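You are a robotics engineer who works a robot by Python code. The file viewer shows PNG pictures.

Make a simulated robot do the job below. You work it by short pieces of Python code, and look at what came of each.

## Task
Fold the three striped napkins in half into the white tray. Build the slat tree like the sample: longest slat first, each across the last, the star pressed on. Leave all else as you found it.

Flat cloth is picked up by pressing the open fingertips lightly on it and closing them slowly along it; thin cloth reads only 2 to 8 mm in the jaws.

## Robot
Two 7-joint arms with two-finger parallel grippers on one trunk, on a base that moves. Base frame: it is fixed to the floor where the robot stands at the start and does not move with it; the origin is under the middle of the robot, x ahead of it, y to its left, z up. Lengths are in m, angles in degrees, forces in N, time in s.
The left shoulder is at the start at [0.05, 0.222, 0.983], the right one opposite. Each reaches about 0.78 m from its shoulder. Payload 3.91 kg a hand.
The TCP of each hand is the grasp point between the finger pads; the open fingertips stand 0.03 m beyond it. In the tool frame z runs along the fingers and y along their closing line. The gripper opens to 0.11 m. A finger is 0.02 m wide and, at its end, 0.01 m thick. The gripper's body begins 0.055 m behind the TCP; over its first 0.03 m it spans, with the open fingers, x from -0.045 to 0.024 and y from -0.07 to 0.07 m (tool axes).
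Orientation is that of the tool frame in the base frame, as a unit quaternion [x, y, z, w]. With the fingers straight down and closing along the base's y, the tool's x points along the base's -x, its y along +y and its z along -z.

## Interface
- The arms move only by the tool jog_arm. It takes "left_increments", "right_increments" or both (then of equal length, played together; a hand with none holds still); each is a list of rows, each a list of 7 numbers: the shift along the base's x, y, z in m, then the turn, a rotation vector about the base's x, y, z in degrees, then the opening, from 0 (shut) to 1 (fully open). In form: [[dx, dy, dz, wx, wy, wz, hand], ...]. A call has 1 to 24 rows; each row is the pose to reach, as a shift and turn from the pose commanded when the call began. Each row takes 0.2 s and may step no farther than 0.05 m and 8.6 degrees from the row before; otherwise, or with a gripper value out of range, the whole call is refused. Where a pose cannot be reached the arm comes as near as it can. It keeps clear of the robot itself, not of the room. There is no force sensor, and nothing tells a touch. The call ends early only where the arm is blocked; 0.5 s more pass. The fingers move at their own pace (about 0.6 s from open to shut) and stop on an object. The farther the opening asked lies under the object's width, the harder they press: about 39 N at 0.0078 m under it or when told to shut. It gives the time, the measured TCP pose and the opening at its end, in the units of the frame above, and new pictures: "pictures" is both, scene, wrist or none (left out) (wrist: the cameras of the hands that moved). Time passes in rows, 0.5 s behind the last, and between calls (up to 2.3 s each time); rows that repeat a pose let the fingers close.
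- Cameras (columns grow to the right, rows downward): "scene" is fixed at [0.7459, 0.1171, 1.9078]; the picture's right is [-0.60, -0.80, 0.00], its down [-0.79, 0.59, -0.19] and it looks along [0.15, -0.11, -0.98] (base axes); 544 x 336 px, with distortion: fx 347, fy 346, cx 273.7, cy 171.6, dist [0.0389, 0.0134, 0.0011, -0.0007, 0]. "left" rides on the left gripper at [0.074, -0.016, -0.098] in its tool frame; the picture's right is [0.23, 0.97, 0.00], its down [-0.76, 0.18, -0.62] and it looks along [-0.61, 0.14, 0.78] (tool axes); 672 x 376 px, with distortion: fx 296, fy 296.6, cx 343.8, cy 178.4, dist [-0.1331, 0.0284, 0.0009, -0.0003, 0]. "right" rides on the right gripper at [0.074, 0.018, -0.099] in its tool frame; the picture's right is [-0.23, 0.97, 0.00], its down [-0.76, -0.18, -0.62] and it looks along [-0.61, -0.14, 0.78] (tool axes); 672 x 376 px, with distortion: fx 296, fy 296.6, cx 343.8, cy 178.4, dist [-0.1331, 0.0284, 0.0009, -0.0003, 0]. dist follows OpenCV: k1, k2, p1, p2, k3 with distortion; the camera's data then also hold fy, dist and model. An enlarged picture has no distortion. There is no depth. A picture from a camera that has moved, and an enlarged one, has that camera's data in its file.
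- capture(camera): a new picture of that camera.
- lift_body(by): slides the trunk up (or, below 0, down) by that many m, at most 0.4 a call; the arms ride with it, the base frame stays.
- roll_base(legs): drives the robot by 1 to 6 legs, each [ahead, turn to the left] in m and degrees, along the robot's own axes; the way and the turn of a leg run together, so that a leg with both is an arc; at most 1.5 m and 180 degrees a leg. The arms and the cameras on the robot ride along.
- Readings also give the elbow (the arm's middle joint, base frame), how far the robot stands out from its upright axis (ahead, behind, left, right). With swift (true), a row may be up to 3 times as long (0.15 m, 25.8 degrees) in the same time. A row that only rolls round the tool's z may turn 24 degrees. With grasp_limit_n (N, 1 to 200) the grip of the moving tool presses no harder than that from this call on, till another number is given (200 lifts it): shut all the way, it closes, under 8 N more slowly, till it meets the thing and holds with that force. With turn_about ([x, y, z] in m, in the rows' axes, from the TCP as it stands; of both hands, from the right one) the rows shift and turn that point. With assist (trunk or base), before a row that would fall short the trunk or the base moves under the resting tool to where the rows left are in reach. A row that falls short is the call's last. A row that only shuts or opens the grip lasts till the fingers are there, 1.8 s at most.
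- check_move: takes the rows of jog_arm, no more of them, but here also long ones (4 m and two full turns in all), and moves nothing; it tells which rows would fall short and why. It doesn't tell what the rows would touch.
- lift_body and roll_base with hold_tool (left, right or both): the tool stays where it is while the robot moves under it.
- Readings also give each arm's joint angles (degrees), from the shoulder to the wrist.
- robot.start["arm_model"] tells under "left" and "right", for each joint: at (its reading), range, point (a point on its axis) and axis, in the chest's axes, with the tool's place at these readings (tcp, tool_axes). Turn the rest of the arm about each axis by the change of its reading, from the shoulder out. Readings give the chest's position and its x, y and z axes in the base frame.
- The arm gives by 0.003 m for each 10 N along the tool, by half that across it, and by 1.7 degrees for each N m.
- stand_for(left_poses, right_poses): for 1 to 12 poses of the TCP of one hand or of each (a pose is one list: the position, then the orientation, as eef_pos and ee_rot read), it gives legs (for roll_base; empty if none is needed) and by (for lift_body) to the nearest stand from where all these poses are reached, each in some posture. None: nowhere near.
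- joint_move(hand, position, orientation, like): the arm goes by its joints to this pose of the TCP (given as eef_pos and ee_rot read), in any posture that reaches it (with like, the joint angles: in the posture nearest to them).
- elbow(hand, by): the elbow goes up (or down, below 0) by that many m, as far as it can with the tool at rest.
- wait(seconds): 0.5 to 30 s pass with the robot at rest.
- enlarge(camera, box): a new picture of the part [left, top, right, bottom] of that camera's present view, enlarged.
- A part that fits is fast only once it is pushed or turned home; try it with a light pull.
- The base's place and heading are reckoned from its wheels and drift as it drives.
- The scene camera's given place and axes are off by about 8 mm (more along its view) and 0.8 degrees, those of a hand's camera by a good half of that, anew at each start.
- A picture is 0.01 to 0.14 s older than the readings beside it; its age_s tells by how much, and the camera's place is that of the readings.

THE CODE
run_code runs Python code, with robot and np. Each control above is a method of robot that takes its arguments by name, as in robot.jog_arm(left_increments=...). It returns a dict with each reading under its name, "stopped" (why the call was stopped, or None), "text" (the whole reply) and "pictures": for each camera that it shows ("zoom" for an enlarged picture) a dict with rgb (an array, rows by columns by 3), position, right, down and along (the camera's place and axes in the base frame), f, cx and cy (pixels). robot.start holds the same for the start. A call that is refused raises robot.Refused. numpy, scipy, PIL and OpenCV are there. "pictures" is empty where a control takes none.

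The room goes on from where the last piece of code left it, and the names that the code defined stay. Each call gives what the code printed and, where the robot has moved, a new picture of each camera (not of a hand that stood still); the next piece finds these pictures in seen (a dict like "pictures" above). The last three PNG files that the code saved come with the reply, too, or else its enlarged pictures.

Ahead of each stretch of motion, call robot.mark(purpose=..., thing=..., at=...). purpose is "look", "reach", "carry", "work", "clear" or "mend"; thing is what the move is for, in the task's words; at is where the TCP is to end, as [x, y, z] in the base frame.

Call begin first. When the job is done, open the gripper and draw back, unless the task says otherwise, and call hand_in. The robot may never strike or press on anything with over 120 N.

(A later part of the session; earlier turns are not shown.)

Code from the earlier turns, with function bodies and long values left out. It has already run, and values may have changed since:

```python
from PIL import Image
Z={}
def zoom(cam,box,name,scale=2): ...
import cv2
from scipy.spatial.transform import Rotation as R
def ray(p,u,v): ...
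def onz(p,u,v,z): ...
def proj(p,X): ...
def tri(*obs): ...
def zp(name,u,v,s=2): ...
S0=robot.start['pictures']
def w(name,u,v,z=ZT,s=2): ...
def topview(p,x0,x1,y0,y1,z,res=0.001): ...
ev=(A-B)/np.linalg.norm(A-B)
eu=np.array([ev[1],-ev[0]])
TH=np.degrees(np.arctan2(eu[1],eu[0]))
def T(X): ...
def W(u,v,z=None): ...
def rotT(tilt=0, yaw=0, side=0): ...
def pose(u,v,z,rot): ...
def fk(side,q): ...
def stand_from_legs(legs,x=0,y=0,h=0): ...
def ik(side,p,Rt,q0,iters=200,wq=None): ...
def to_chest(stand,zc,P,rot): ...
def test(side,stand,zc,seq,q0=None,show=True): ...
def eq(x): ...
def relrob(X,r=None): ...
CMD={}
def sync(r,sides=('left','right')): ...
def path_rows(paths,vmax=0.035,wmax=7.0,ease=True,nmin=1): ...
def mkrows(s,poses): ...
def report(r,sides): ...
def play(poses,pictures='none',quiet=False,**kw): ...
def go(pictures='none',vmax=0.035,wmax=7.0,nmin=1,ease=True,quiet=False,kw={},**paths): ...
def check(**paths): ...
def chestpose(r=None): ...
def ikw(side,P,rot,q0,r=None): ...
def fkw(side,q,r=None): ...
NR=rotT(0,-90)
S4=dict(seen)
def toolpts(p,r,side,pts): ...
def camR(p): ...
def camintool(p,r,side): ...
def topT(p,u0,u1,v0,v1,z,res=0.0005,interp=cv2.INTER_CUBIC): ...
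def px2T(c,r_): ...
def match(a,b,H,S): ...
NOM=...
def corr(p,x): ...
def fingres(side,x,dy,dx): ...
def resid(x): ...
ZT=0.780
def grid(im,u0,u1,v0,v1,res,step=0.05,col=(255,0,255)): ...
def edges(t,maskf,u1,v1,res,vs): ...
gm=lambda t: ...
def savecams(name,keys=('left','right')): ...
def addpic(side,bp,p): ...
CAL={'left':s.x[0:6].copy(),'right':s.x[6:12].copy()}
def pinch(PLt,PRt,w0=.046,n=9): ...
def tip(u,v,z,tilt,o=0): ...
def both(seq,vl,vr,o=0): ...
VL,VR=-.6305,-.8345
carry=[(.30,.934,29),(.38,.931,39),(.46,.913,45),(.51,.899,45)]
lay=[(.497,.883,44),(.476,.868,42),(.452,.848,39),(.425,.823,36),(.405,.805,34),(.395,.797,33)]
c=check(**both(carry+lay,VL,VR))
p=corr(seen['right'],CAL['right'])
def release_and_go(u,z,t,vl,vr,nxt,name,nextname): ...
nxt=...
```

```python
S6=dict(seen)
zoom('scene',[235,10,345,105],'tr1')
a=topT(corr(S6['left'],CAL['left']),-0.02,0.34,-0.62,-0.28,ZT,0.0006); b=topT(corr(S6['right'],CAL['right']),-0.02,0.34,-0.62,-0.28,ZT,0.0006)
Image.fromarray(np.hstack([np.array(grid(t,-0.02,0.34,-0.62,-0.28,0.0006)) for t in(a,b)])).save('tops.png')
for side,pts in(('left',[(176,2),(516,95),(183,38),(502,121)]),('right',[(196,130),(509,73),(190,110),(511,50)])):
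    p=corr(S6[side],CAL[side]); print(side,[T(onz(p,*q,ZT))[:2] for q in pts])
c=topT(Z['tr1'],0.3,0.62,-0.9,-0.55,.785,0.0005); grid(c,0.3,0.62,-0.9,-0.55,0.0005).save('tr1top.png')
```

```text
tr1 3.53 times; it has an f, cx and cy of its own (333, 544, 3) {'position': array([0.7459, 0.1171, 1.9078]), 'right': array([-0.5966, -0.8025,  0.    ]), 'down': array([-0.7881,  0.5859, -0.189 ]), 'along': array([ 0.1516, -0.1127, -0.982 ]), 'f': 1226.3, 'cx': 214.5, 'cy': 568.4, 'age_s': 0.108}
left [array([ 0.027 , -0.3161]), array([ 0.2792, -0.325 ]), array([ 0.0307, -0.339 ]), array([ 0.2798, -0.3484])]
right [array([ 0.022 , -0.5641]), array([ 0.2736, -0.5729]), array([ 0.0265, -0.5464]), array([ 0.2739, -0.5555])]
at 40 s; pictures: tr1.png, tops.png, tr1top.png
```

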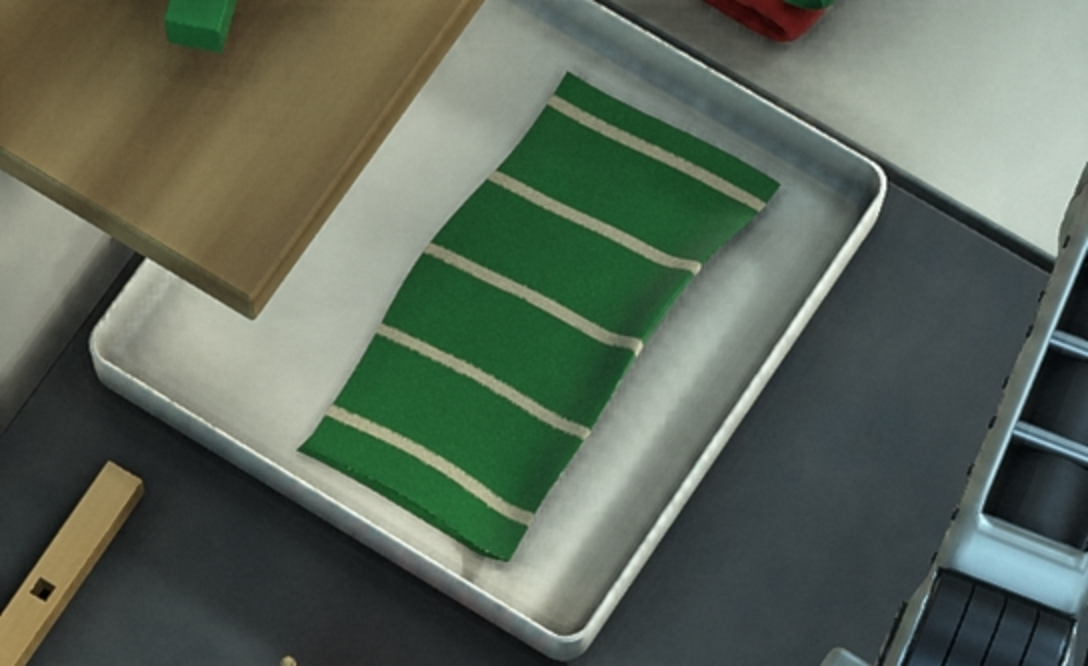

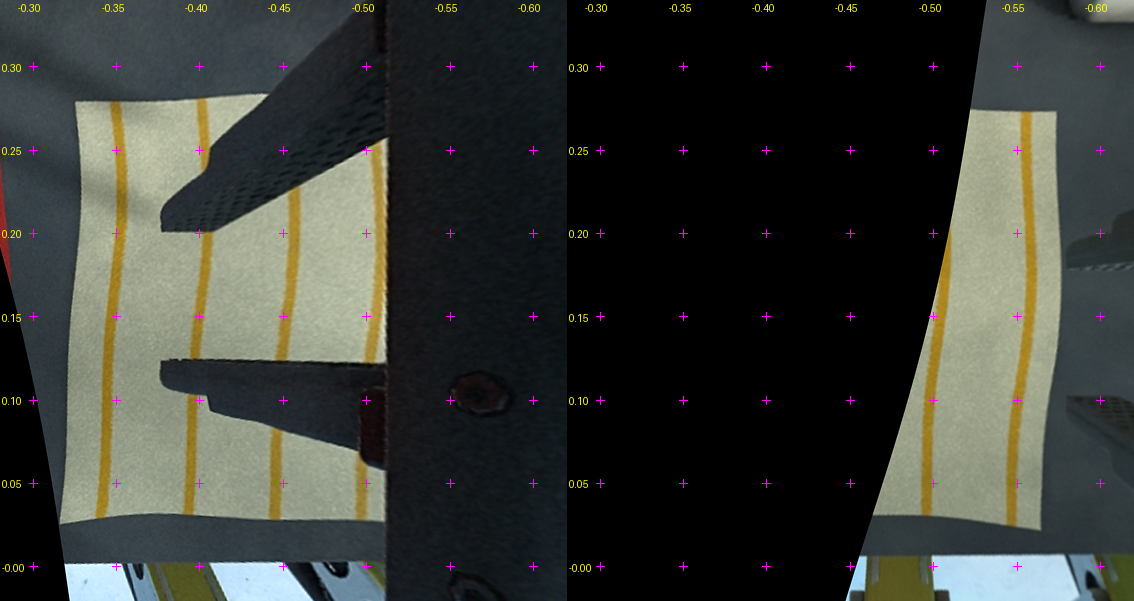

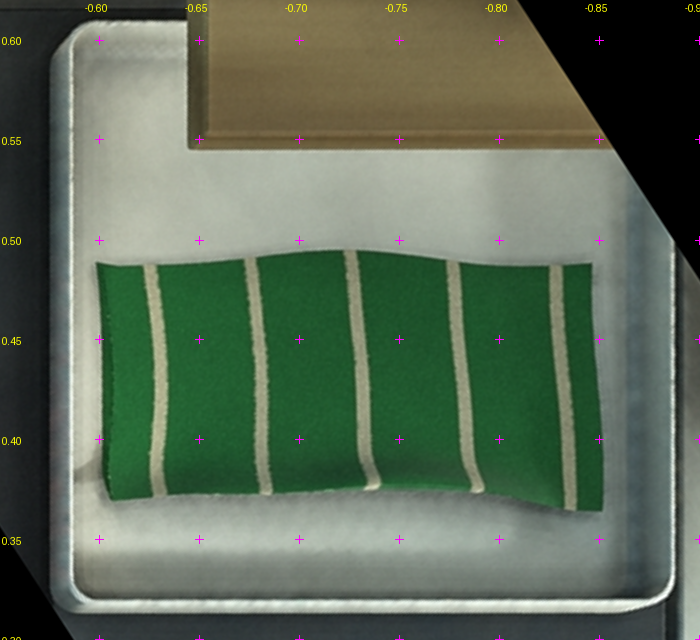

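```python
def down_pinch(PLt,PRt,w0=.046,n=9):
    pre=path_rows({s_:[(P+[0,0,.014],CMD[s_][1] if q is None else q,w0)] for s_,P,q in(('left',PLt,NR),('right',PRt,NR))},vmax=.03,ease=False)
    poses={}
    for side,P in(('left',PLt),('right',PRt)):
        L=pre[side]+[(P+[0,0,d],NR,w0) for d in(.006,.0015,0,0)]
        poses[side]=L
    robot.mark(purpose='reach',thing=THING,at=list(PLt))
    for side,P in(('left',PLt),('right',PRt)):
        poses[side]+=[(P,NR,w0*(1-(i+1)/n)) for i in range(n)]+[(P,NR,0)]
    return play(poses)
THING='yellow striped napkin'
r=down_pinch(W(.1535,-.348,.8087),W(.1485,-.552,.8087))
```

```text
left T [ 0.1544 -0.3482  0.8113] err mm [0.9 0.1 2.6] deg [-0.  -0.4 -0.2] open 0.0021 q [77.9, 68.9, -95.5, 129.9, 75.4, -79.8, -28.0] elbow [ 0.004 -0.107  1.056]
right T [ 0.1485 -0.5517  0.8115] err mm [-0.1  0.3  2.8] deg [0.4 0.2 0.1] open 0.0021 q [82.1, 7.0, -98.7, 105.8, -100.3, 82.5, 10.3] elbow [ 0.182 -0.837  1.04 ]
t 46.2 stopped None chest [0.6225, -0.3952, 1.0839]
at 46 s; pictures: scene, right, left
```

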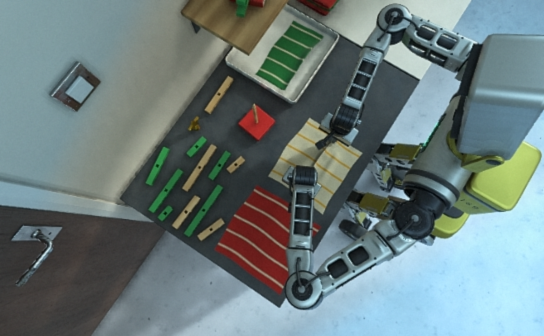

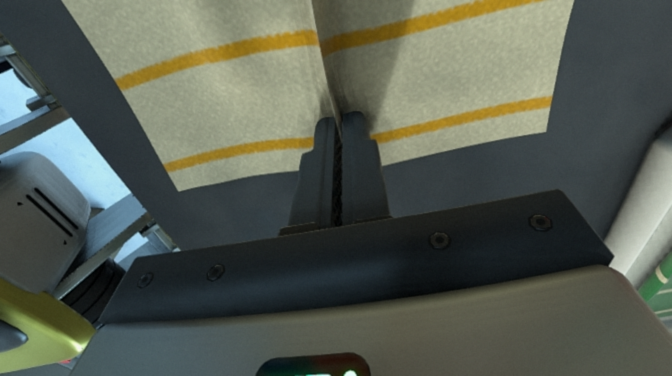

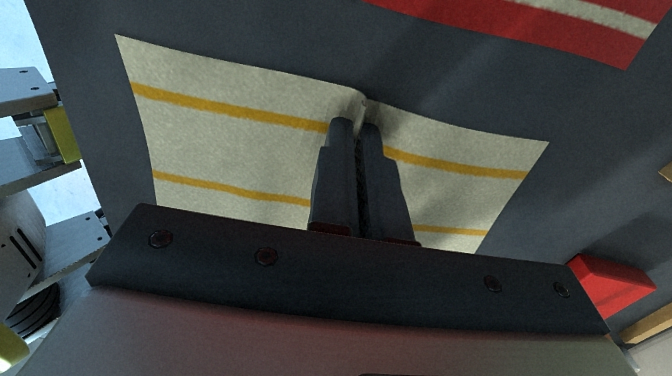

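```python
def both2(seq,o=0): return dict(left=[tip(u,v,z,t,o) for u,v,z,t in seq],right=[tip(u,v-.204,z,t,o) for u,v,z,t in seq])
robot.mark(purpose='work',thing=THING,at=list(tip(.151,-.36,.90,0)[0]))
pth=both2([(.151,-.348,.84,0),(.152,-.355,.895,2),(.17,-.42,.93,8),(.21,-.56,.937,17),(.30,VL,.938,29),(.38,VL,.936,39),(.46,VL,.919,45),(.508,VL,.903,45)])
pth['left'][0]=tip(.1535,-.348,.84,0); pth['right'][0]=tip(.1485,-.552,.84,0)
c=check(**pth)
if 'every row' in c['text']:
    rows=path_rows(pth,vmax=.026)
    k=7
    play({s_:rows[s_][:k] for s_ in rows},quiet=True) if False else None
    robot.mark(purpose='carry',thing=THING,at=list(tip(.403,VL,.808,33)[0]))
    print(len(rows['left']))
    if len(rows['left'])>24: rows=path_rows(pth,vmax=.026*len(rows['left'])/23.4); print(len(rows['left']))
    r=play(rows)
```

```text
every row is in reach
27
23
left T [ 0.4867 -0.631   0.9242] err mm [ 0.1 -0.5 -0. ] deg [0.2 0.1 0.1] open 0.0021 q [91.6, -1.1, -98.6, 57.0, 54.1, -62.9, -20.1] elbow [ 0.181 -0.402  1.088]
right T [ 0.486  -0.835   0.9242] err mm [-0.6 -0.7 -0. ] deg [-0.3 -0.1  0.3] open 0.0021 q [86.0, 42.5, -88.4, 82.7, -126.4, 56.3, -39.0] elbow [ 0.12  -1.007  1.067]
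t 51.3 stopped None chest [0.6228, -0.3948, 1.0826]
at 52 s; pictures: scene, right, left
```

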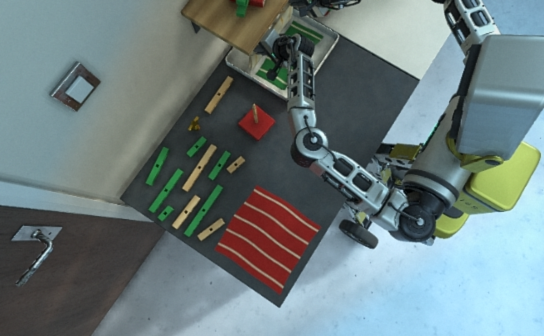

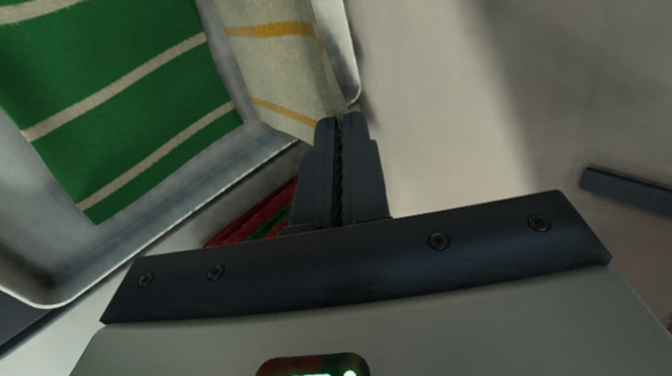

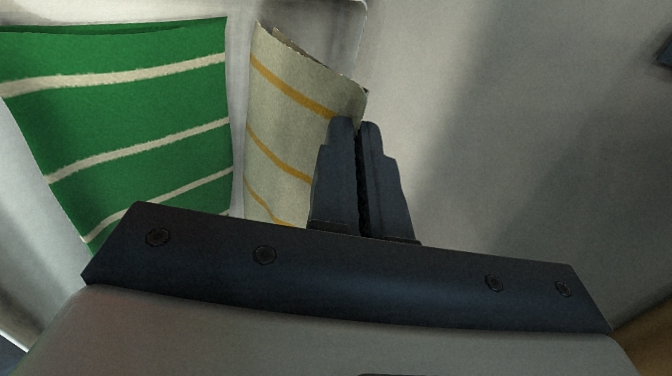

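```python
lay2=[(.496,.888,44),(.476,.873,42),(.452,.853,39),(.427,.830,36),(.408,.814,34),(.399,.808,33)]
robot.mark(purpose='work',thing=THING,at=list(tip(.399,VL,.808,33)[0]))
r=go(**both(lay2,VL,VR),vmax=.014)
# plan the turn to the red napkin meanwhile
x,y,hh=r['robot x, y, heading']; c0=T([x,y]); print(c0,hh-TH)
for hd in(25,30,35,40):
    print(hd)
    for side,v,q0 in(('left',-.06,[78,69,-95,130,75,-80,-28]),('right',-.26,[82,7,-98,105,-100,82,10])):
        test(side,(c0[0],c0[1],hd),1.083,[('red',.15,v,.81,NR),('redup',.15,v,.96,NR)],np.array(q0,float))
```

```text
left T [ 0.3828 -0.6296  0.833 ] err mm [-0.1  0.9 -0.2] deg [ 0.2 -0.2 -0.1] open 0.0021 q [85.2, 5.7, -101.6, 78.8, 53.7, -70.4, -6.9] elbow [ 0.18  -0.366  1.056]
right T [ 0.3819 -0.8345  0.8332] err mm [-0.7 -0.3  0. ] deg [-0.1 -0.1  0.2] open 0.0021 q [77.9, 51.6, -91.6, 101.1, -128.3, 61.5, -29.8] elbow [ 0.083 -1.042  1.043]
t 54.6 stopped None chest [0.6228, -0.3947, 1.0854]
[-0.1648 -0.6014] 0.19952515372125035
25
left red [ 80.  53. -90.  74.  86. -81. -93.] err 0.0 0.0 elbow [-0.132 -0.094  1.049] wrist [ 0.15 -0.06  1.  ]
left redup [ 95.  53. -85.  75.  91. -99. -92.] err 0.0 0.0 elbow [-0.133 -0.092  1.103] wrist [ 0.15 -0.06  1.15]
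right red [  78.  -21.  -90.   50. -102.   84.    6.] err 2.4 2.0 elbow [ 0.161 -0.556  1.025] wrist [ 0.15  -0.269  1.   ]
right redup [100. -21. -90.  50. -81.  92.   6.] err 2.1 1.7 elbow [ 0.163 -0.555  1.13 ] wrist [ 0.15  -0.268  1.15 ]
30
left red [ 80.  43. -90.  68.  86. -81. -95.] err 0.0 0.0 elbow [-0.131 -0.106  1.044] wrist [ 0.15 -0.06  1.  ]
left redup [ 95.  44. -86.  69.  91. -99. -95.] err 0.0 0.0 elbow [-0.132 -0.104  1.106] wrist [ 0.15 -0.06  1.15]
right red [ 81. -15. -94.  54. -96.  83.  10.] err 0.0 0.0 elbow [ 0.181 -0.545  1.036] wrist [ 0.15 -0.26  1.  ]
right redup [ 96. -15. -84.  55. -88.  97.  11.] err 0.0 0.0 elbow [ 0.184 -0.544  1.114] wrist [ 0.15 -0.26  1.15]
35
left red [ 81.  34. -89.  60.  86. -82. -99.] err 0.0 0.0 elbow [-0.129 -0.122  1.041] wrist [ 0.15 -0.06  1.  ]
left redup [ 95.  34. -86.  61.  90. -98. -98.] err 0.0 0.0 elbow [-0.129 -0.12   1.108] wrist [ 0.15 -0.06  1.15]
right red [ 81.  -8. -94.  62. -96.  83.  15.] err 0.0 0.0 elbow [ 0.206 -0.541  1.037] wrist [ 0.15 -0.26  1.  ]
right redup [ 96.  -7. -84.  63. -87.  97.  16.] err 0.0 0.0 elbow [ 0.209 -0.54   1.114] wrist [ 0.15 -0.26  1.15]
40
left red [  81.   24.  -89.   51.   85.  -83. -103.] err 0.0 0.0 elbow [-0.124 -0.142  1.039] wrist [ 0.15 -0.06  1.  ]
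left redup [  95.   25.  -86.   52.   90.  -98. -102.] err 0.0 0.0 elbow [-0.124 -0.14   1.11 ] wrist [ 0.15 -0.06  1.15]
right red [ 82.  -0. -94.  69. -96.  83.  20.] err 0.0 0.0 elbow [ 0.229 -0.535  1.038] wrist [ 0.15 -0.26  1.  ]
right redup [ 96.   0. -85.  70. -86.  97.  20.] err 0.0 0.0 elbow [ 0.231 -0.535  1.114] wrist [ 0.15 -0.26  1.15]
at 55 s; pictures: scene, right, left
```

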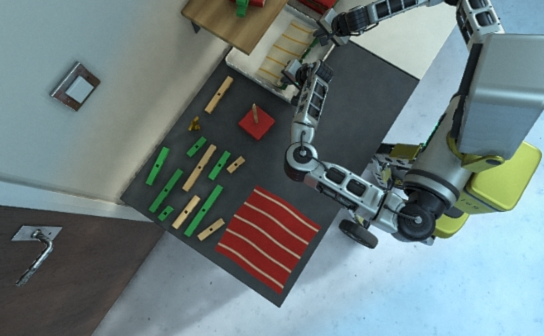

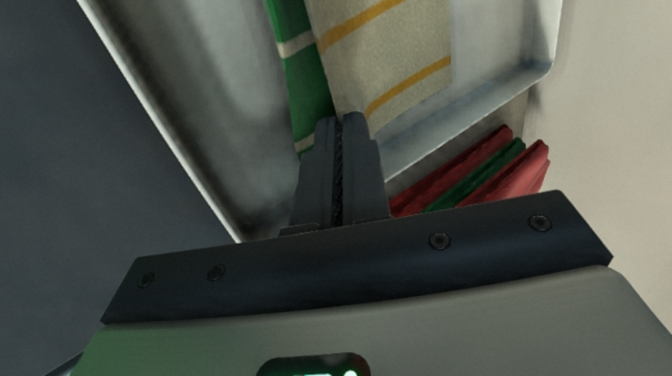

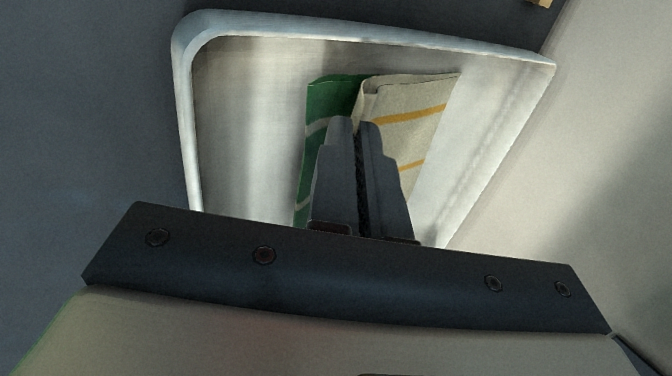

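```python
p=corr(S4['right'],CAL['right']); print('boxes',T(onz(p,100,187,0)),T(onz(p,77,146,0)),T(onz(p,155,245,0)),T(onz(p,92,258,0)))
nxt=dict(left=[tip(.30,VL+.01,.885,20,.03),tip(.20,-.52,.89,3,.046)],
         right=[tip(.30,VR+.01,.885,20,.03),tip(.20,-.724,.89,3,.046)])
r=release_and_go(.399,.808,33,VL,VR,nxt,THING,'red striped napkin')
S7=savecams('a')
THING='red striped napkin'
robot.mark(purpose='reach',thing=THING,at=list(W(.15,-.06,.809)))
r=robot.roll_base(legs=[[0,33]]); sync(r)
x,y,hh=r['robot x, y, heading']; print(T([x,y]),hh-TH,r['stopped']); report(r,['left','right'])
pth=dict(left=[(W(.15,-.058,.89),NR,.046)],right=[(W(.15,-.262,.89),NR,.046)])
c=check(**pth)
if 'every row' in c['text']: r=go(**pth)
```

```text
boxes [-1.1931 -1.33    0.    ] [-1.1286 -1.0996  0.    ] [-1.1796 -1.7814  0.    ] [-1.7206 -1.816   0.    ]
left T [ 0.198  -0.5196  0.9203] err mm [-0.5  0.3  0.3] deg [-0.1 -0.2 -0. ] open 0.046 q [92.3, 32.3, -87.0, 117.9, 90.5, -92.5, -4.9] elbow [ 0.144 -0.235  1.095]
right T [ 0.1979 -0.724   0.9199] err mm [-0.5 -0.2 -0.1] deg [-0.1 -0.1  0.2] open 0.0462 q [90.9, 41.8, -85.5, 122.1, -89.6, 93.6, -9.5] elbow [ 0.123 -1.004  1.088]
t 59.4 stopped None chest [0.6228, -0.3947, 1.0831]
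[-0.1693 -0.5991] 33.099525153721245 None
left T [ 0.0963 -0.3358  0.9202] err mm [0. 0. 0.] deg [0. 0. 0.] open 0.046 q [92.2, 32.3, -87.0, 117.8, 90.5, -92.4, -4.9] elbow [-0.104 -0.125  1.094]
right T [ 0.2066 -0.5079  0.92  ] err mm [0. 0. 0.] deg [0. 0. 0.] open 0.0462 q [90.9, 41.7, -85.4, 122.0, -89.6, 93.6, -9.6] elbow [ 0.295 -0.784  1.088]
t 61.5 stopped None chest [0.6224, -0.395, 1.0831]
every row is in reach
left T [ 0.1492 -0.0575  0.8902] err mm [-0.9  0.2  0.2] deg [-0.1 -0.2  0.4] open 0.046 q [88.4, 38.8, -87.7, 65.3, 88.5, -90.6, -96.4] elbow [-0.135 -0.11   1.078]
right T [ 0.1505 -0.2607  0.89  ] err mm [0.  1.4 0. ] deg [0.  0.4 0.1] open 0.0462 q [88.1, -9.1, -87.9, 62.3, -92.4, 91.1, 14.5] elbow [ 0.204 -0.545  1.075]
t 64.6 stopped None chest [0.6222, -0.3949, 1.0836]
at 65 s; pictures: scene, right, left
```

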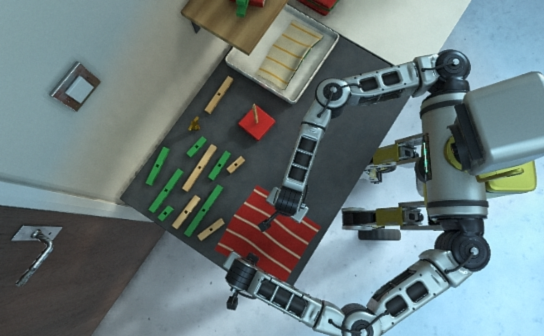

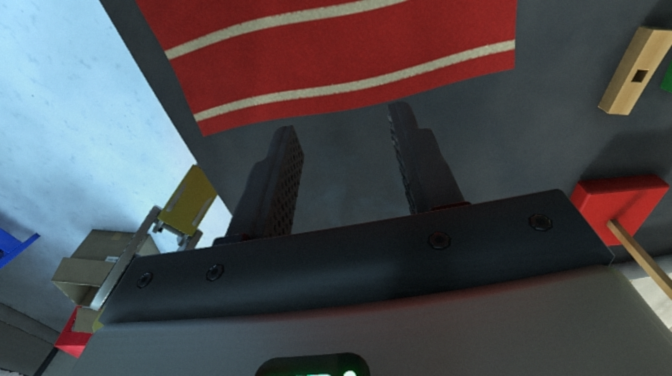

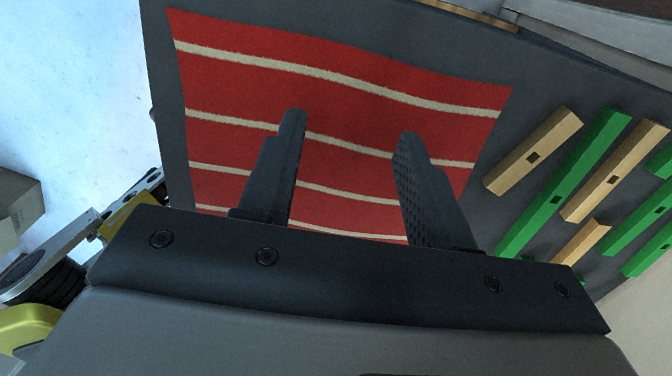

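```python
S8=dict(seen)
zoom('scene',[235,10,345,105],'tr2')
a=topT(corr(S8['left'],CAL['left']),-0.02,0.34,-0.33,0.01,ZT,0.0006); b=topT(corr(S8['right'],CAL['right']),-0.02,0.34,-0.33,0.01,ZT,0.0006)
Image.fromarray(np.hstack([np.array(grid(t,-0.02,0.34,-0.33,0.01,0.0006)) for t in(a,b)])).save('tops.png')
for side,pts in(('left',[(166,6),(513,86),(174,45),(499,115)]),('right',[(202,137),(514,68),(195,118),(515,45)])):
    p=corr(S8[side],CAL[side]); print(side,[T(onz(p,*q,ZT))[:2] for q in pts])
Image.fromarray(np.vstack([S7['left']['rgb'],S7['right']['rgb']])).save('s7.png')
```

```text
tr2 3.53 times; it has an f, cx and cy of its own (333, 544, 3) {'position': array([0.7459, 0.1171, 1.9078]), 'right': array([-0.5966, -0.8025,  0.    ]), 'down': array([-0.7881,  0.5859, -0.189 ]), 'along': array([ 0.1516, -0.1127, -0.982 ]), 'f': 1226.3, 'cx': 214.5, 'cy': 568.4, 'age_s': 0.092}
left [array([ 0.0181, -0.0313]), array([ 0.2712, -0.0285]), array([ 0.0222, -0.0566]), array([ 0.2731, -0.0536])]
right [array([ 0.0227, -0.2803]), array([ 0.276 , -0.2776]), array([ 0.0259, -0.2626]), array([ 0.2754, -0.2604])]
at 65 s; pictures: tr2.png, tops.png, s7.png
```

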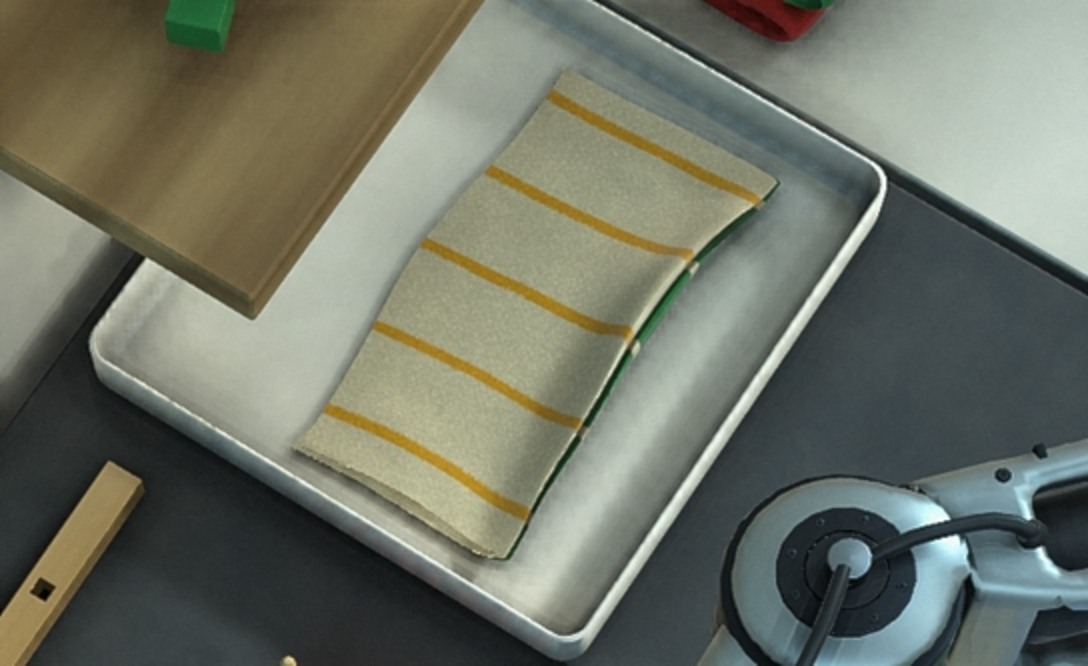

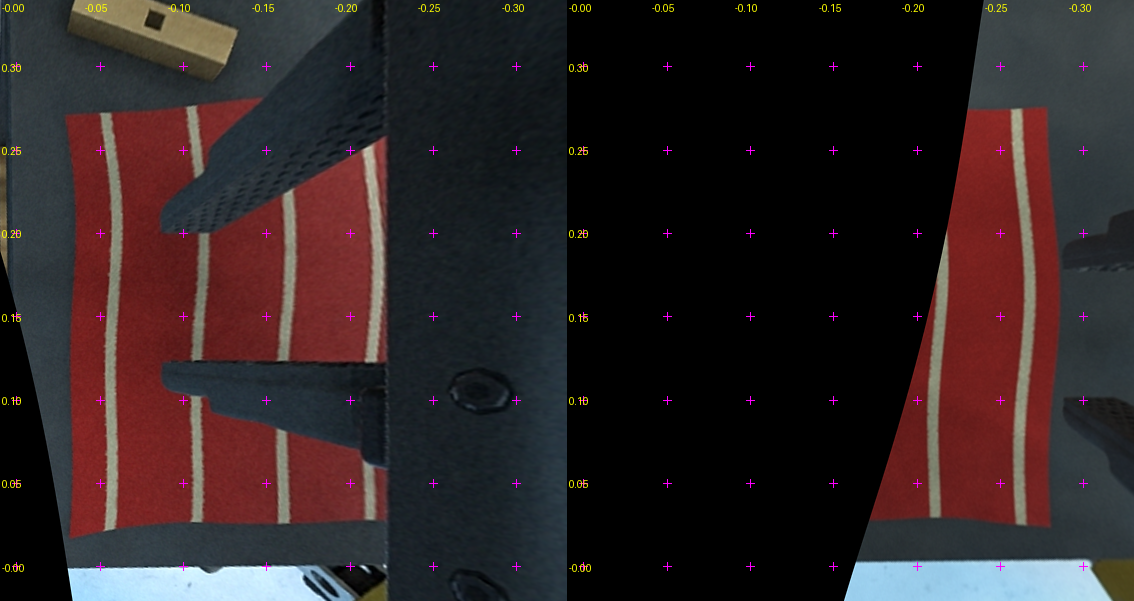

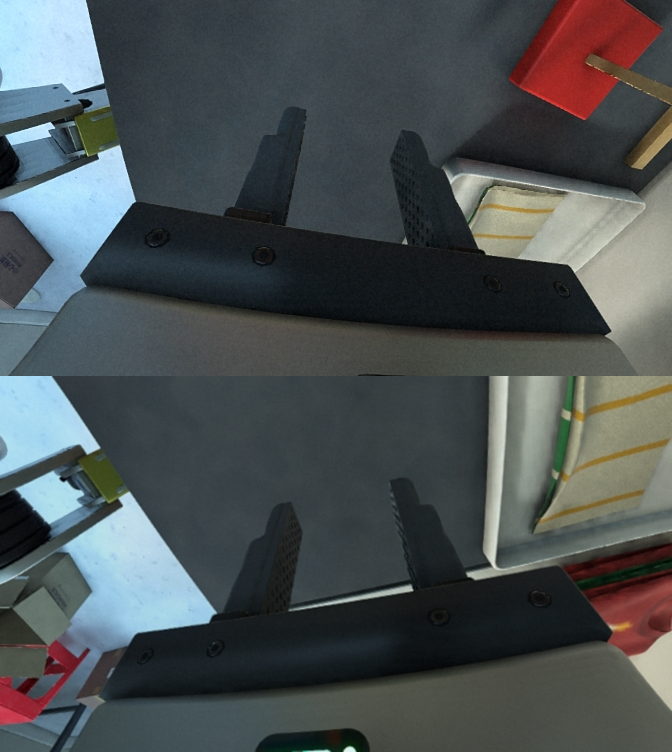

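```python
r=down_pinch(W(.1462,-.0575,.8087),W(.150,-.2615,.8087))
```

```text
left T [ 0.1462 -0.0575  0.8115] err mm [0.  0.  2.8] deg [ 0.  -0.2  0.1] open 0.0017 q [81.4, 38.1, -91.0, 63.6, 86.7, -81.2, -97.4] elbow [-0.134 -0.114  1.045]
right T [ 0.1508 -0.2601  0.8114] err mm [0.3 1.6 2.7] deg [0.6 0.  0.1] open 0.0021 q [80.7, -9.9, -93.4, 59.8, -97.3, 83.4, 13.5] elbow [ 0.198 -0.544  1.034]
t 69.7 stopped None chest [0.6221, -0.3957, 1.0823]
at 70 s; pictures: scene, right, left
```

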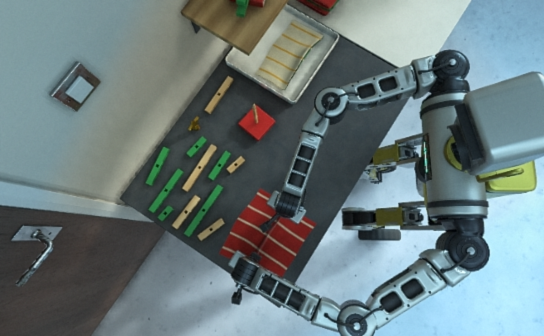

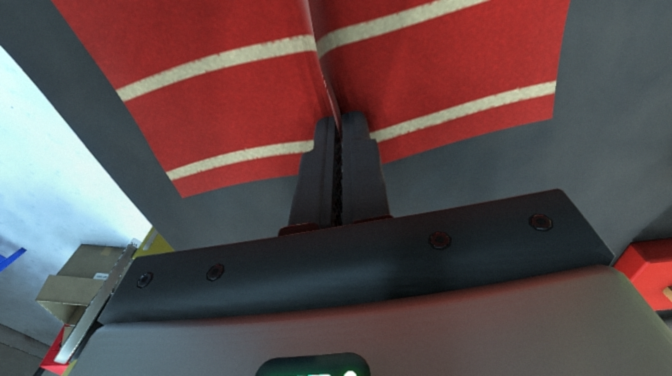

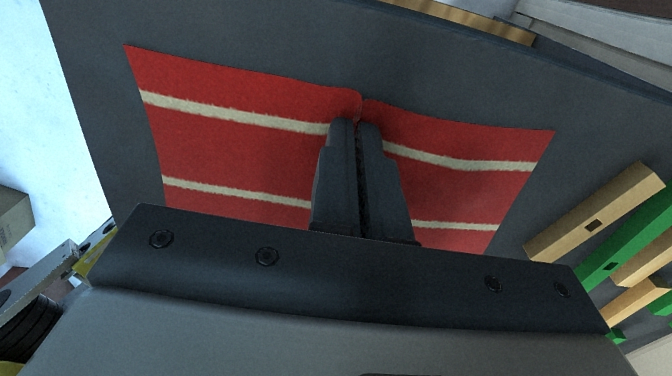

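```python
ps=dict(Z['tr2']); ps['position']=ps['position']+np.r_[.011*eu-.007*ev,0]
pr=corr(S7['right'],CAL['right'])
for a,b in(((760,203),(546,140)),((690,257),(567,100)),((630,335),(578,36))):
    X,res=tri((ps,)+zp('tr2',*a)[1:],(pr,)+b); print('yellow fold',T(X),res)
def pair(u,v,z,yaw,tilt=0,o=0):
    Rz=R.from_euler('z',yaw,degrees=True); q=Rz*rotT(tilt,-90); d=Rz.apply(np.r_[ev,0])*.102; P=W(u,v,z)-q.apply([0,0,.03])
    return (P+d,q,o),(P-d,q,o)
seq=[(.148,-.1595,.84,1),(.148,-.165,.895,1),(.148,-.21,.93,6),(.15,-.29,.938,16),(.152,-.37,.938,26),(.154,-.436,.938,33)]
pp=[pair(*a) for a in seq]; pth=dict(left=[a for a,b in pp],right=[b for a,b in pp])
c=check(**pth)
if 'every row' in c['text']:
    robot.mark(purpose='work',thing=THING,at=list(pth['left'][-1][0]))
    r=go(**pth,vmax=.028)
    robot.mark(purpose='carry',thing=THING,at=list(tip(.403,VL,.815,33)[0]))
    r=robot.roll_base(legs=[[0,-33]]); sync(r)
    x,y,hh=r['robot x, y, heading']; print(T([x,y]),hh-TH,r['stopped']); report(r,['left','right'])
```

```text
yellow fold [ 0.3738 -0.8236  0.8109] [0.0038, 0.0038]
yellow fold [ 0.3864 -0.7826  0.8114] [0.0013, 0.0013]
yellow fold [ 0.3888 -0.7318  0.8078] [0.0028, 0.0028]
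every row is in reach
left T [ 0.0985 -0.3505  0.9681] err mm [ 0.1 -0.1  0.1] deg [ 0.2 -0.2 -0. ] open 0.0015 q [97.8, 28.9, -83.7, 113.8, 100.2, -96.3, -4.3] elbow [-0.091 -0.135  1.123]
right T [ 0.2097 -0.5205  0.968 ] err mm [-0.2  1.   0. ] deg [-0.1 -0.2  0.2] open 0.0021 q [91.7, 42.5, -76.6, 119.9, -81.5, 102.2, -11.6] elbow [ 0.294 -0.789  1.095]
t 73.6 stopped None chest [0.6222, -0.3949, 1.0838]
[-0.1648 -0.6001] -0.0004748462787489416 None
left T [ 0.1922 -0.5356  0.9679] err mm [0. 0. 0.] deg [0. 0. 0.] open 0.0015 q [98.4, 29.0, -84.4, 113.9, 100.5, -95.8, -4.4] elbow [ 0.151 -0.251  1.125]
right T [ 0.1928 -0.7387  0.9678] err mm [0. 0. 0.] deg [0. 0. 0.] open 0.0021 q [91.6, 42.5, -76.5, 119.8, -81.5, 102.0, -11.6] elbow [ 0.117 -1.009  1.095]
t 76.2 stopped None chest [0.6224, -0.3951, 1.0837]
at 77 s; pictures: scene, right, left
```

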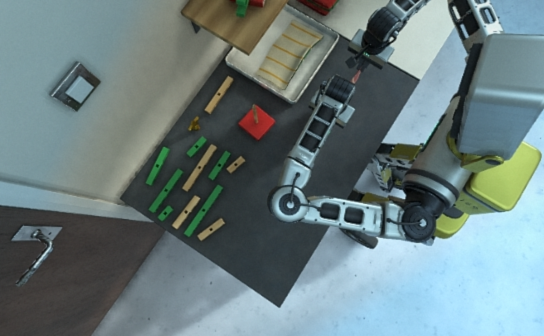

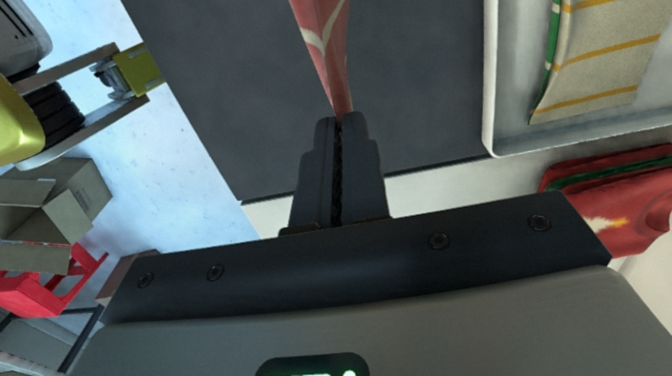

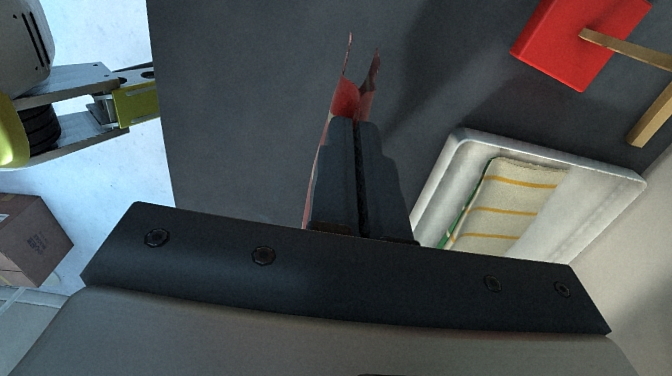

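```python
S9=dict(seen)
def shift(pa,pb,u,v,z,Hh=.03):
    res=.0005; n=int(Hh/res)
    a=topT(pa,u-(n+.5)*res,u+n*res,v-(n+.5)*res,v+n*res,z,res).astype('f4'); m=n+30
    b=topT(pb,u-(m+.5)*res,u+m*res,v-(m+.5)*res,v+m*res,z,res).astype('f4')
    d,sc=match(a,b,n,30); return (None if d is None else (-d[::-1]*res)),sc
print(shift(corr(S7['right'],CAL['right']),corr(S9['right'],CAL['right']),.345,-.865,.80,.025))
print(shift(corr(S7['left'],CAL['left']),corr(S9['left'],CAL['left']),.345,-.595,.80,.025))
carry3=[(.25,-.60,.941,16),(.31,VL,.942,30),(.39,VL,.938,42),(.47,VL,.921,50),(.527,VL,.905,52)]
pth=both2(carry3)
c=check(**pth)
if 'every row' in c['text']: r=go(**pth,vmax=.026)
```

```text
(array([-0.0006,  0.0008], dtype=float32), 0.8784093856811523)
(None, 0)
every row is in reach
left T [ 0.5029 -0.6309  0.9238] err mm [-0.3 -0.5  0.3] deg [-0.3  0.1  0.1] open 0.0015 q [91.6, -1.0, -102.9, 56.7, 47.8, -57.9, -13.5] elbow [ 0.181 -0.403  1.088]
right T [ 0.5031 -0.8345  0.9236] err mm [-0.2 -0.1  0.1] deg [-0.2 -0.1  0.1] open 0.0021 q [79.5, 40.9, -81.9, 81.0, -137.3, 52.6, -36.9] elbow [ 0.119 -1.003  1.043]
t 80.3 stopped None chest [0.6223, -0.395, 1.0837]
at 81 s; pictures: scene, right, left
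```

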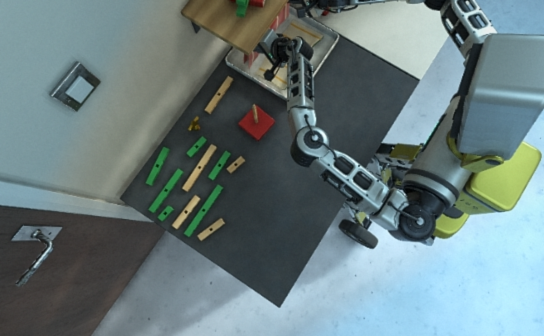

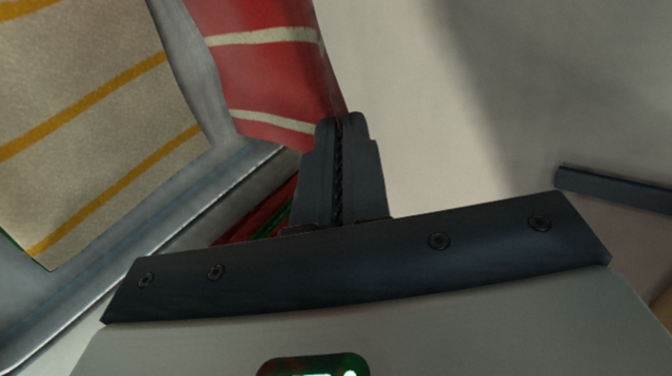

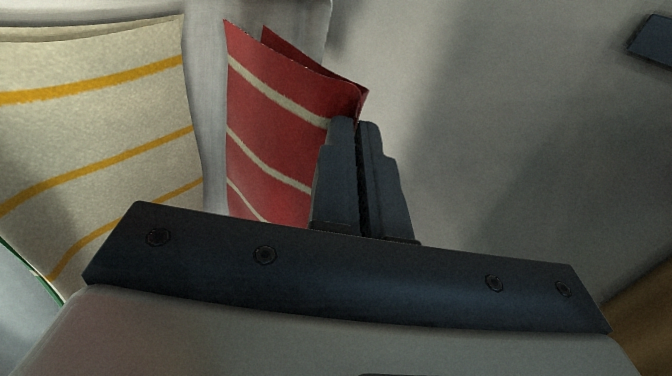

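```python
lay3=[(.515,.889,50),(.495,.874,46),(.471,.854,41),(.446,.833,37),(.428,.819,34),(.419,.814,33)]
robot.mark(purpose='work',thing=THING,at=list(tip(.419,VL,.814,33)[0]))
r=go(**both(lay3,VL,VR),vmax=.014)
```

```text
left T [ 0.4025 -0.6316  0.8389] err mm [ 0.2 -1.1 -0.3] deg [ 0.2 -0.   0.2] open 0.0015 q [87.0, 4.2, -102.6, 73.5, 57.3, -68.1, -10.1] elbow [ 0.181 -0.376  1.063]
right T [ 0.4024 -0.8343  0.839 ] err mm [-0.3  0.1 -0.2] deg [-0.1  0.1 -0.1] open 0.0021 q [74.4, 48.1, -84.3, 95.4, -127.3, 64.0, -35.4] elbow [ 0.09  -1.032  1.027]
t 83.9 stopped None chest [0.6224, -0.395, 1.0831]
at 84 s; pictures: scene, right, left
```

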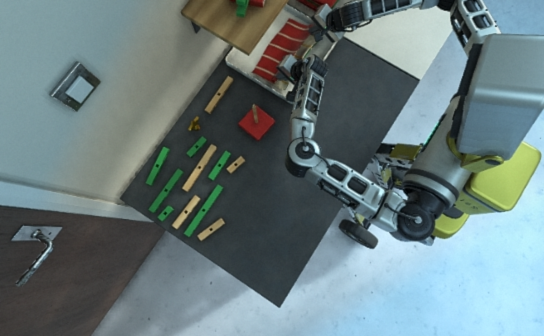

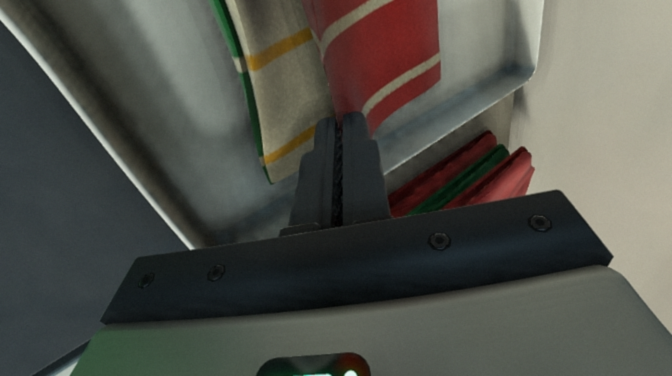

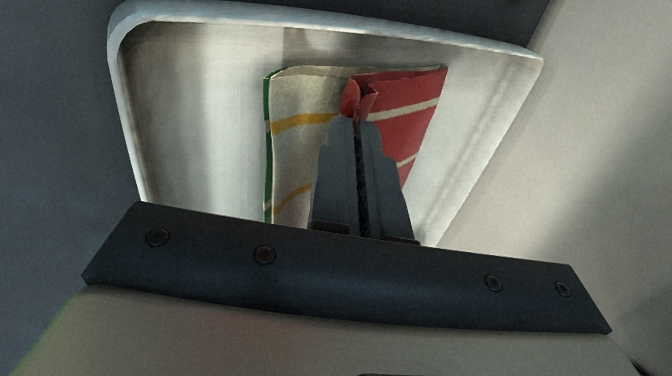

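```python
def crop(p,box,k=4):
    return cv2.resize(p['rgb'][box[1]:box[3],box[0]:box[2]],None,fx=k,fy=k,interpolation=cv2.INTER_CUBIC)
Image.fromarray(np.hstack([crop(S6['left'],(0,40,170,340),3),crop(S6['right'],(0,20,230,320),3)])).save('hips.png')
def onu(p,u_,v_,uu):
    o,d=ray(p,u_,v_); to=T(o); td=np.r_[d[:2]@eu,d[:2]@ev,d[2]]; return to+td*(uu-to[0])/td[0]
print('switch',[onu(S0['scene'],*q,.635).round(3) for q in((77,62),(100,82),(76,111),(50,95))])
t,q=NOM['left']; p=dict(S4['left']); p['position']=t; p['right'],p['down'],p['along']=q.as_matrix().T; p=corr(p,CAL['left'])
for px in((79,275),(611,335),(132,202),(569,264)):
    o,d=ray(p,*px); print('body corner',o+d*(.024-o[0])/d[0])
```

```text
switch [array([ 0.635, -0.24 ,  1.272]), array([ 0.635, -0.241,  1.184]), array([ 0.635, -0.159,  1.185]), array([ 0.635, -0.159,  1.27 ])]
body corner [ 0.024  -0.0544 -0.074 ]
body corner [ 0.024   0.0516 -0.0753]
body corner [ 0.024  -0.0546 -0.0564]
body corner [ 0.024   0.0529 -0.0557]
at 84 s; pictures: hips.png
```

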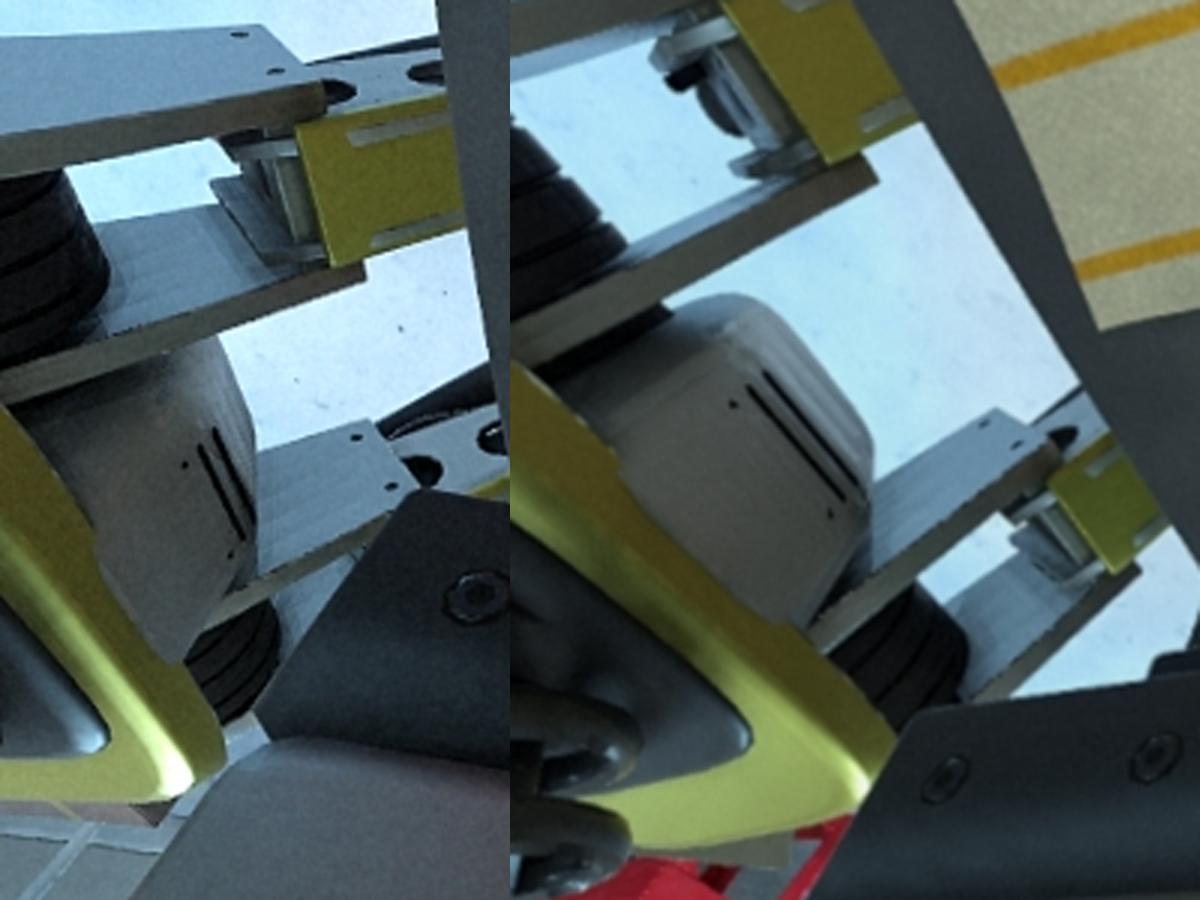

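```python
pl=corr(S6['left'],CAL['left']); pr=corr(S6['right'],CAL['right'])
def Lp(x,y): return (pl,(x+.5)/3-.5,(y+.5)/3-.5+40)
def Rp(x,y): return (pr,(x-510+.5)/3-.5,(y+.5)/3-.5+20)
for nm,a,b in [('bolt1',(185,465),(734,404)),('bolt2',(231,555),(829,515)),('panel corner',(107,742),(750,742)),('yellow corner hl',(176,782),(858,788)),('yellow step',(181,660),(800,628)),('thigh bolt',(357,437),(987,424)),('thigh bolt2',(391,486),(1017,445)),('left thigh plate end',(365,280),(878,182)),('left yellow plate',(330,265),(828,163))]:
    X,res=tri(Lp(*a),Rp(*b)); t=T(X); print(nm,(t-[-.1648,-.6014,0]).round(3),res)
```

```text
bolt1 [-0.006  0.03   0.737] [0.0012, 0.0012]
bolt2 [-0.005 -0.027  0.738] [0.0007, 0.0007]
panel corner [-0.028 -0.071  0.815] [0.0007, 0.0007]
yellow corner hl [-0.023 -0.12   0.805] [0.0005, 0.0005]
yellow step [-0.006 -0.048  0.782] [0.0013, 0.0013]
thigh bolt [-0.028 -0.07   0.607] [0.0011, 0.0011]
thigh bolt2 [ 0.013 -0.068  0.643] [0.001, 0.001]
left thigh plate end [0.031 0.072 0.643] [0.0011, 0.0011]
left yellow plate [0.026 0.088 0.657] [0.0013, 0.0013]
at 84 s; pictures: none, as the robot has not moved
```

```python
R0_=R.from_quat([0,1,0,0])
def G(psi,th): return R.from_euler('z',TH+psi,degrees=True)*R.from_euler('x',-th,degrees=True)*R.from_euler('z',90,degrees=True)*R0_
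def dirT(psi): return np.array([-np.sin(np.radians(psi)),np.cos(np.radians(psi))])
SL={'g1':(.3624,-.1166,.184,.6),'w1':(.4545,-.2224,.171,2),'g2':(.5009,-.1024,.157,.3),'w2':(.546,-.4653,.144,0),'g3':(.572,-.1524,.130,10.9),'w3':(.4057,-.0815,.117,-2.5),'g4':(.4044,-.2637,.103,2),'w4':(.3087,-.0799,.091,-19),'g5':(.5038,-.2744,.076,-7.8),'w5':(.3614,-.2946,.063,-13),'g6':(.4585,-.0431,.049,-6.4),'star':(.549,-.33,0,0)}
TILT=38
for st in [(-.10,-.33,-20)]:
    q0=np.array([85,20,-85,70,-90,80,0.])
    for k,(u,v,L,psi) in SL.items():
        off=min(.03,max(0,L/2-.025)); c=np.array([u+.008,v-.002])+dirT(psi)*(off+.0185)
        test('left',st,1.083,[(k,c[0],c[1],.81,G(psi,TILT))],q0)
    for psi in(-7.6,82.4):
        c=np.array([.39,-.455])+dirT(psi)*.05
        test('left',st,1.083,[('top%d'%psi,c[0],c[1],1.0,G(psi,TILT)),('low',c[0],c[1],.83,G(psi,TILT))],q0)
```

```text
left g1 [  78.   94. -102.   99.  -51.   55.  -85.] err 0.0 0.0 elbow [0.124 0.142 1.079] wrist [0.369 0.047 0.96 ]
left w1 [ 60.  70. -75.  85. -63.  57. -68.] err 0.0 0.0 elbow [0.215 0.083 1.03 ] wrist [ 0.457 -0.059  0.96 ]
left g2 [ 58.  67. -66.  55. -58.  77. -92.] err 0.0 0.0 elbow [0.226 0.071 1.019] wrist [0.508 0.061 0.96 ]
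left w2 [ 71.  20. -69.  36. -78.  65. -65.] err 0.0 0.0 elbow [ 0.308 -0.155  0.997] wrist [ 0.554 -0.302  0.96 ]
left g3 [ 63.  54. -62.  43. -67.  73. -81.] err 0.0 0.0 elbow [0.264 0.02  1.004] wrist [0.549 0.008 0.96 ]
left w3 [ 69.  86. -91.  81. -46.  65. -96.] err 0.0 0.0 elbow [0.157 0.128 1.069] wrist [0.421 0.082 0.96 ]
left g4 [ 63.  73. -81. 101. -69.  48. -55.] err 0.0 0.0 elbow [0.208 0.091 1.038] wrist [ 0.407 -0.104  0.96 ]
left w4 [  79.   95. -103.   97.  -51.   69. -104.] err 0.0 0.0 elbow [0.117 0.145 1.08 ] wrist [0.367 0.066 0.96 ]
left g5 [ 63.  49. -66.  62. -70.  72. -76.] err 0.0 0.0 elbow [ 0.274 -0.004  0.994] wrist [ 0.532 -0.129  0.96 ]
left w5 [ 62.  66. -78. 102. -71.  55. -60.] err 0.0 0.0 elbow [0.231 0.067 1.02 ] wrist [ 0.401 -0.158  0.96 ]
left g6 [  59.   74.  -73.   60.  -52.   79. -100.] err 0.0 0.0 elbow [0.203 0.095 1.036] wrist [0.482 0.09  0.96 ]
left star [ 67.  35. -67.  48. -75.  68. -69.] err 0.0 0.0 elbow [ 0.299 -0.071  0.993] wrist [ 0.557 -0.197  0.96 ]
left top-7 [ 83.  43. -67.  96. -77.  74. -27.] err 0.0 0.0 elbow [ 0.303 -0.037  1.062] wrist [ 0.412 -0.289  1.15 ]
left low [ 65.  44. -75.  94. -86.  57. -37.] err 0.0 0.0 elbow [ 0.286 -0.03   0.992] wrist [ 0.412 -0.289  0.98 ]
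left top82 [  90.   18.  -77.  111. -124.  109.   95.] err 0.0 0.0 elbow [ 0.32  -0.167  1.088] wrist [ 0.224 -0.433  1.15 ]
left low [  74.   19.  -94.  109. -144.   95.  103.] err 0.0 0.0 elbow [ 0.31  -0.158  1.003] wrist [ 0.224 -0.433  0.98 ]
at 84 s; pictures: none, as the robot has not moved
```

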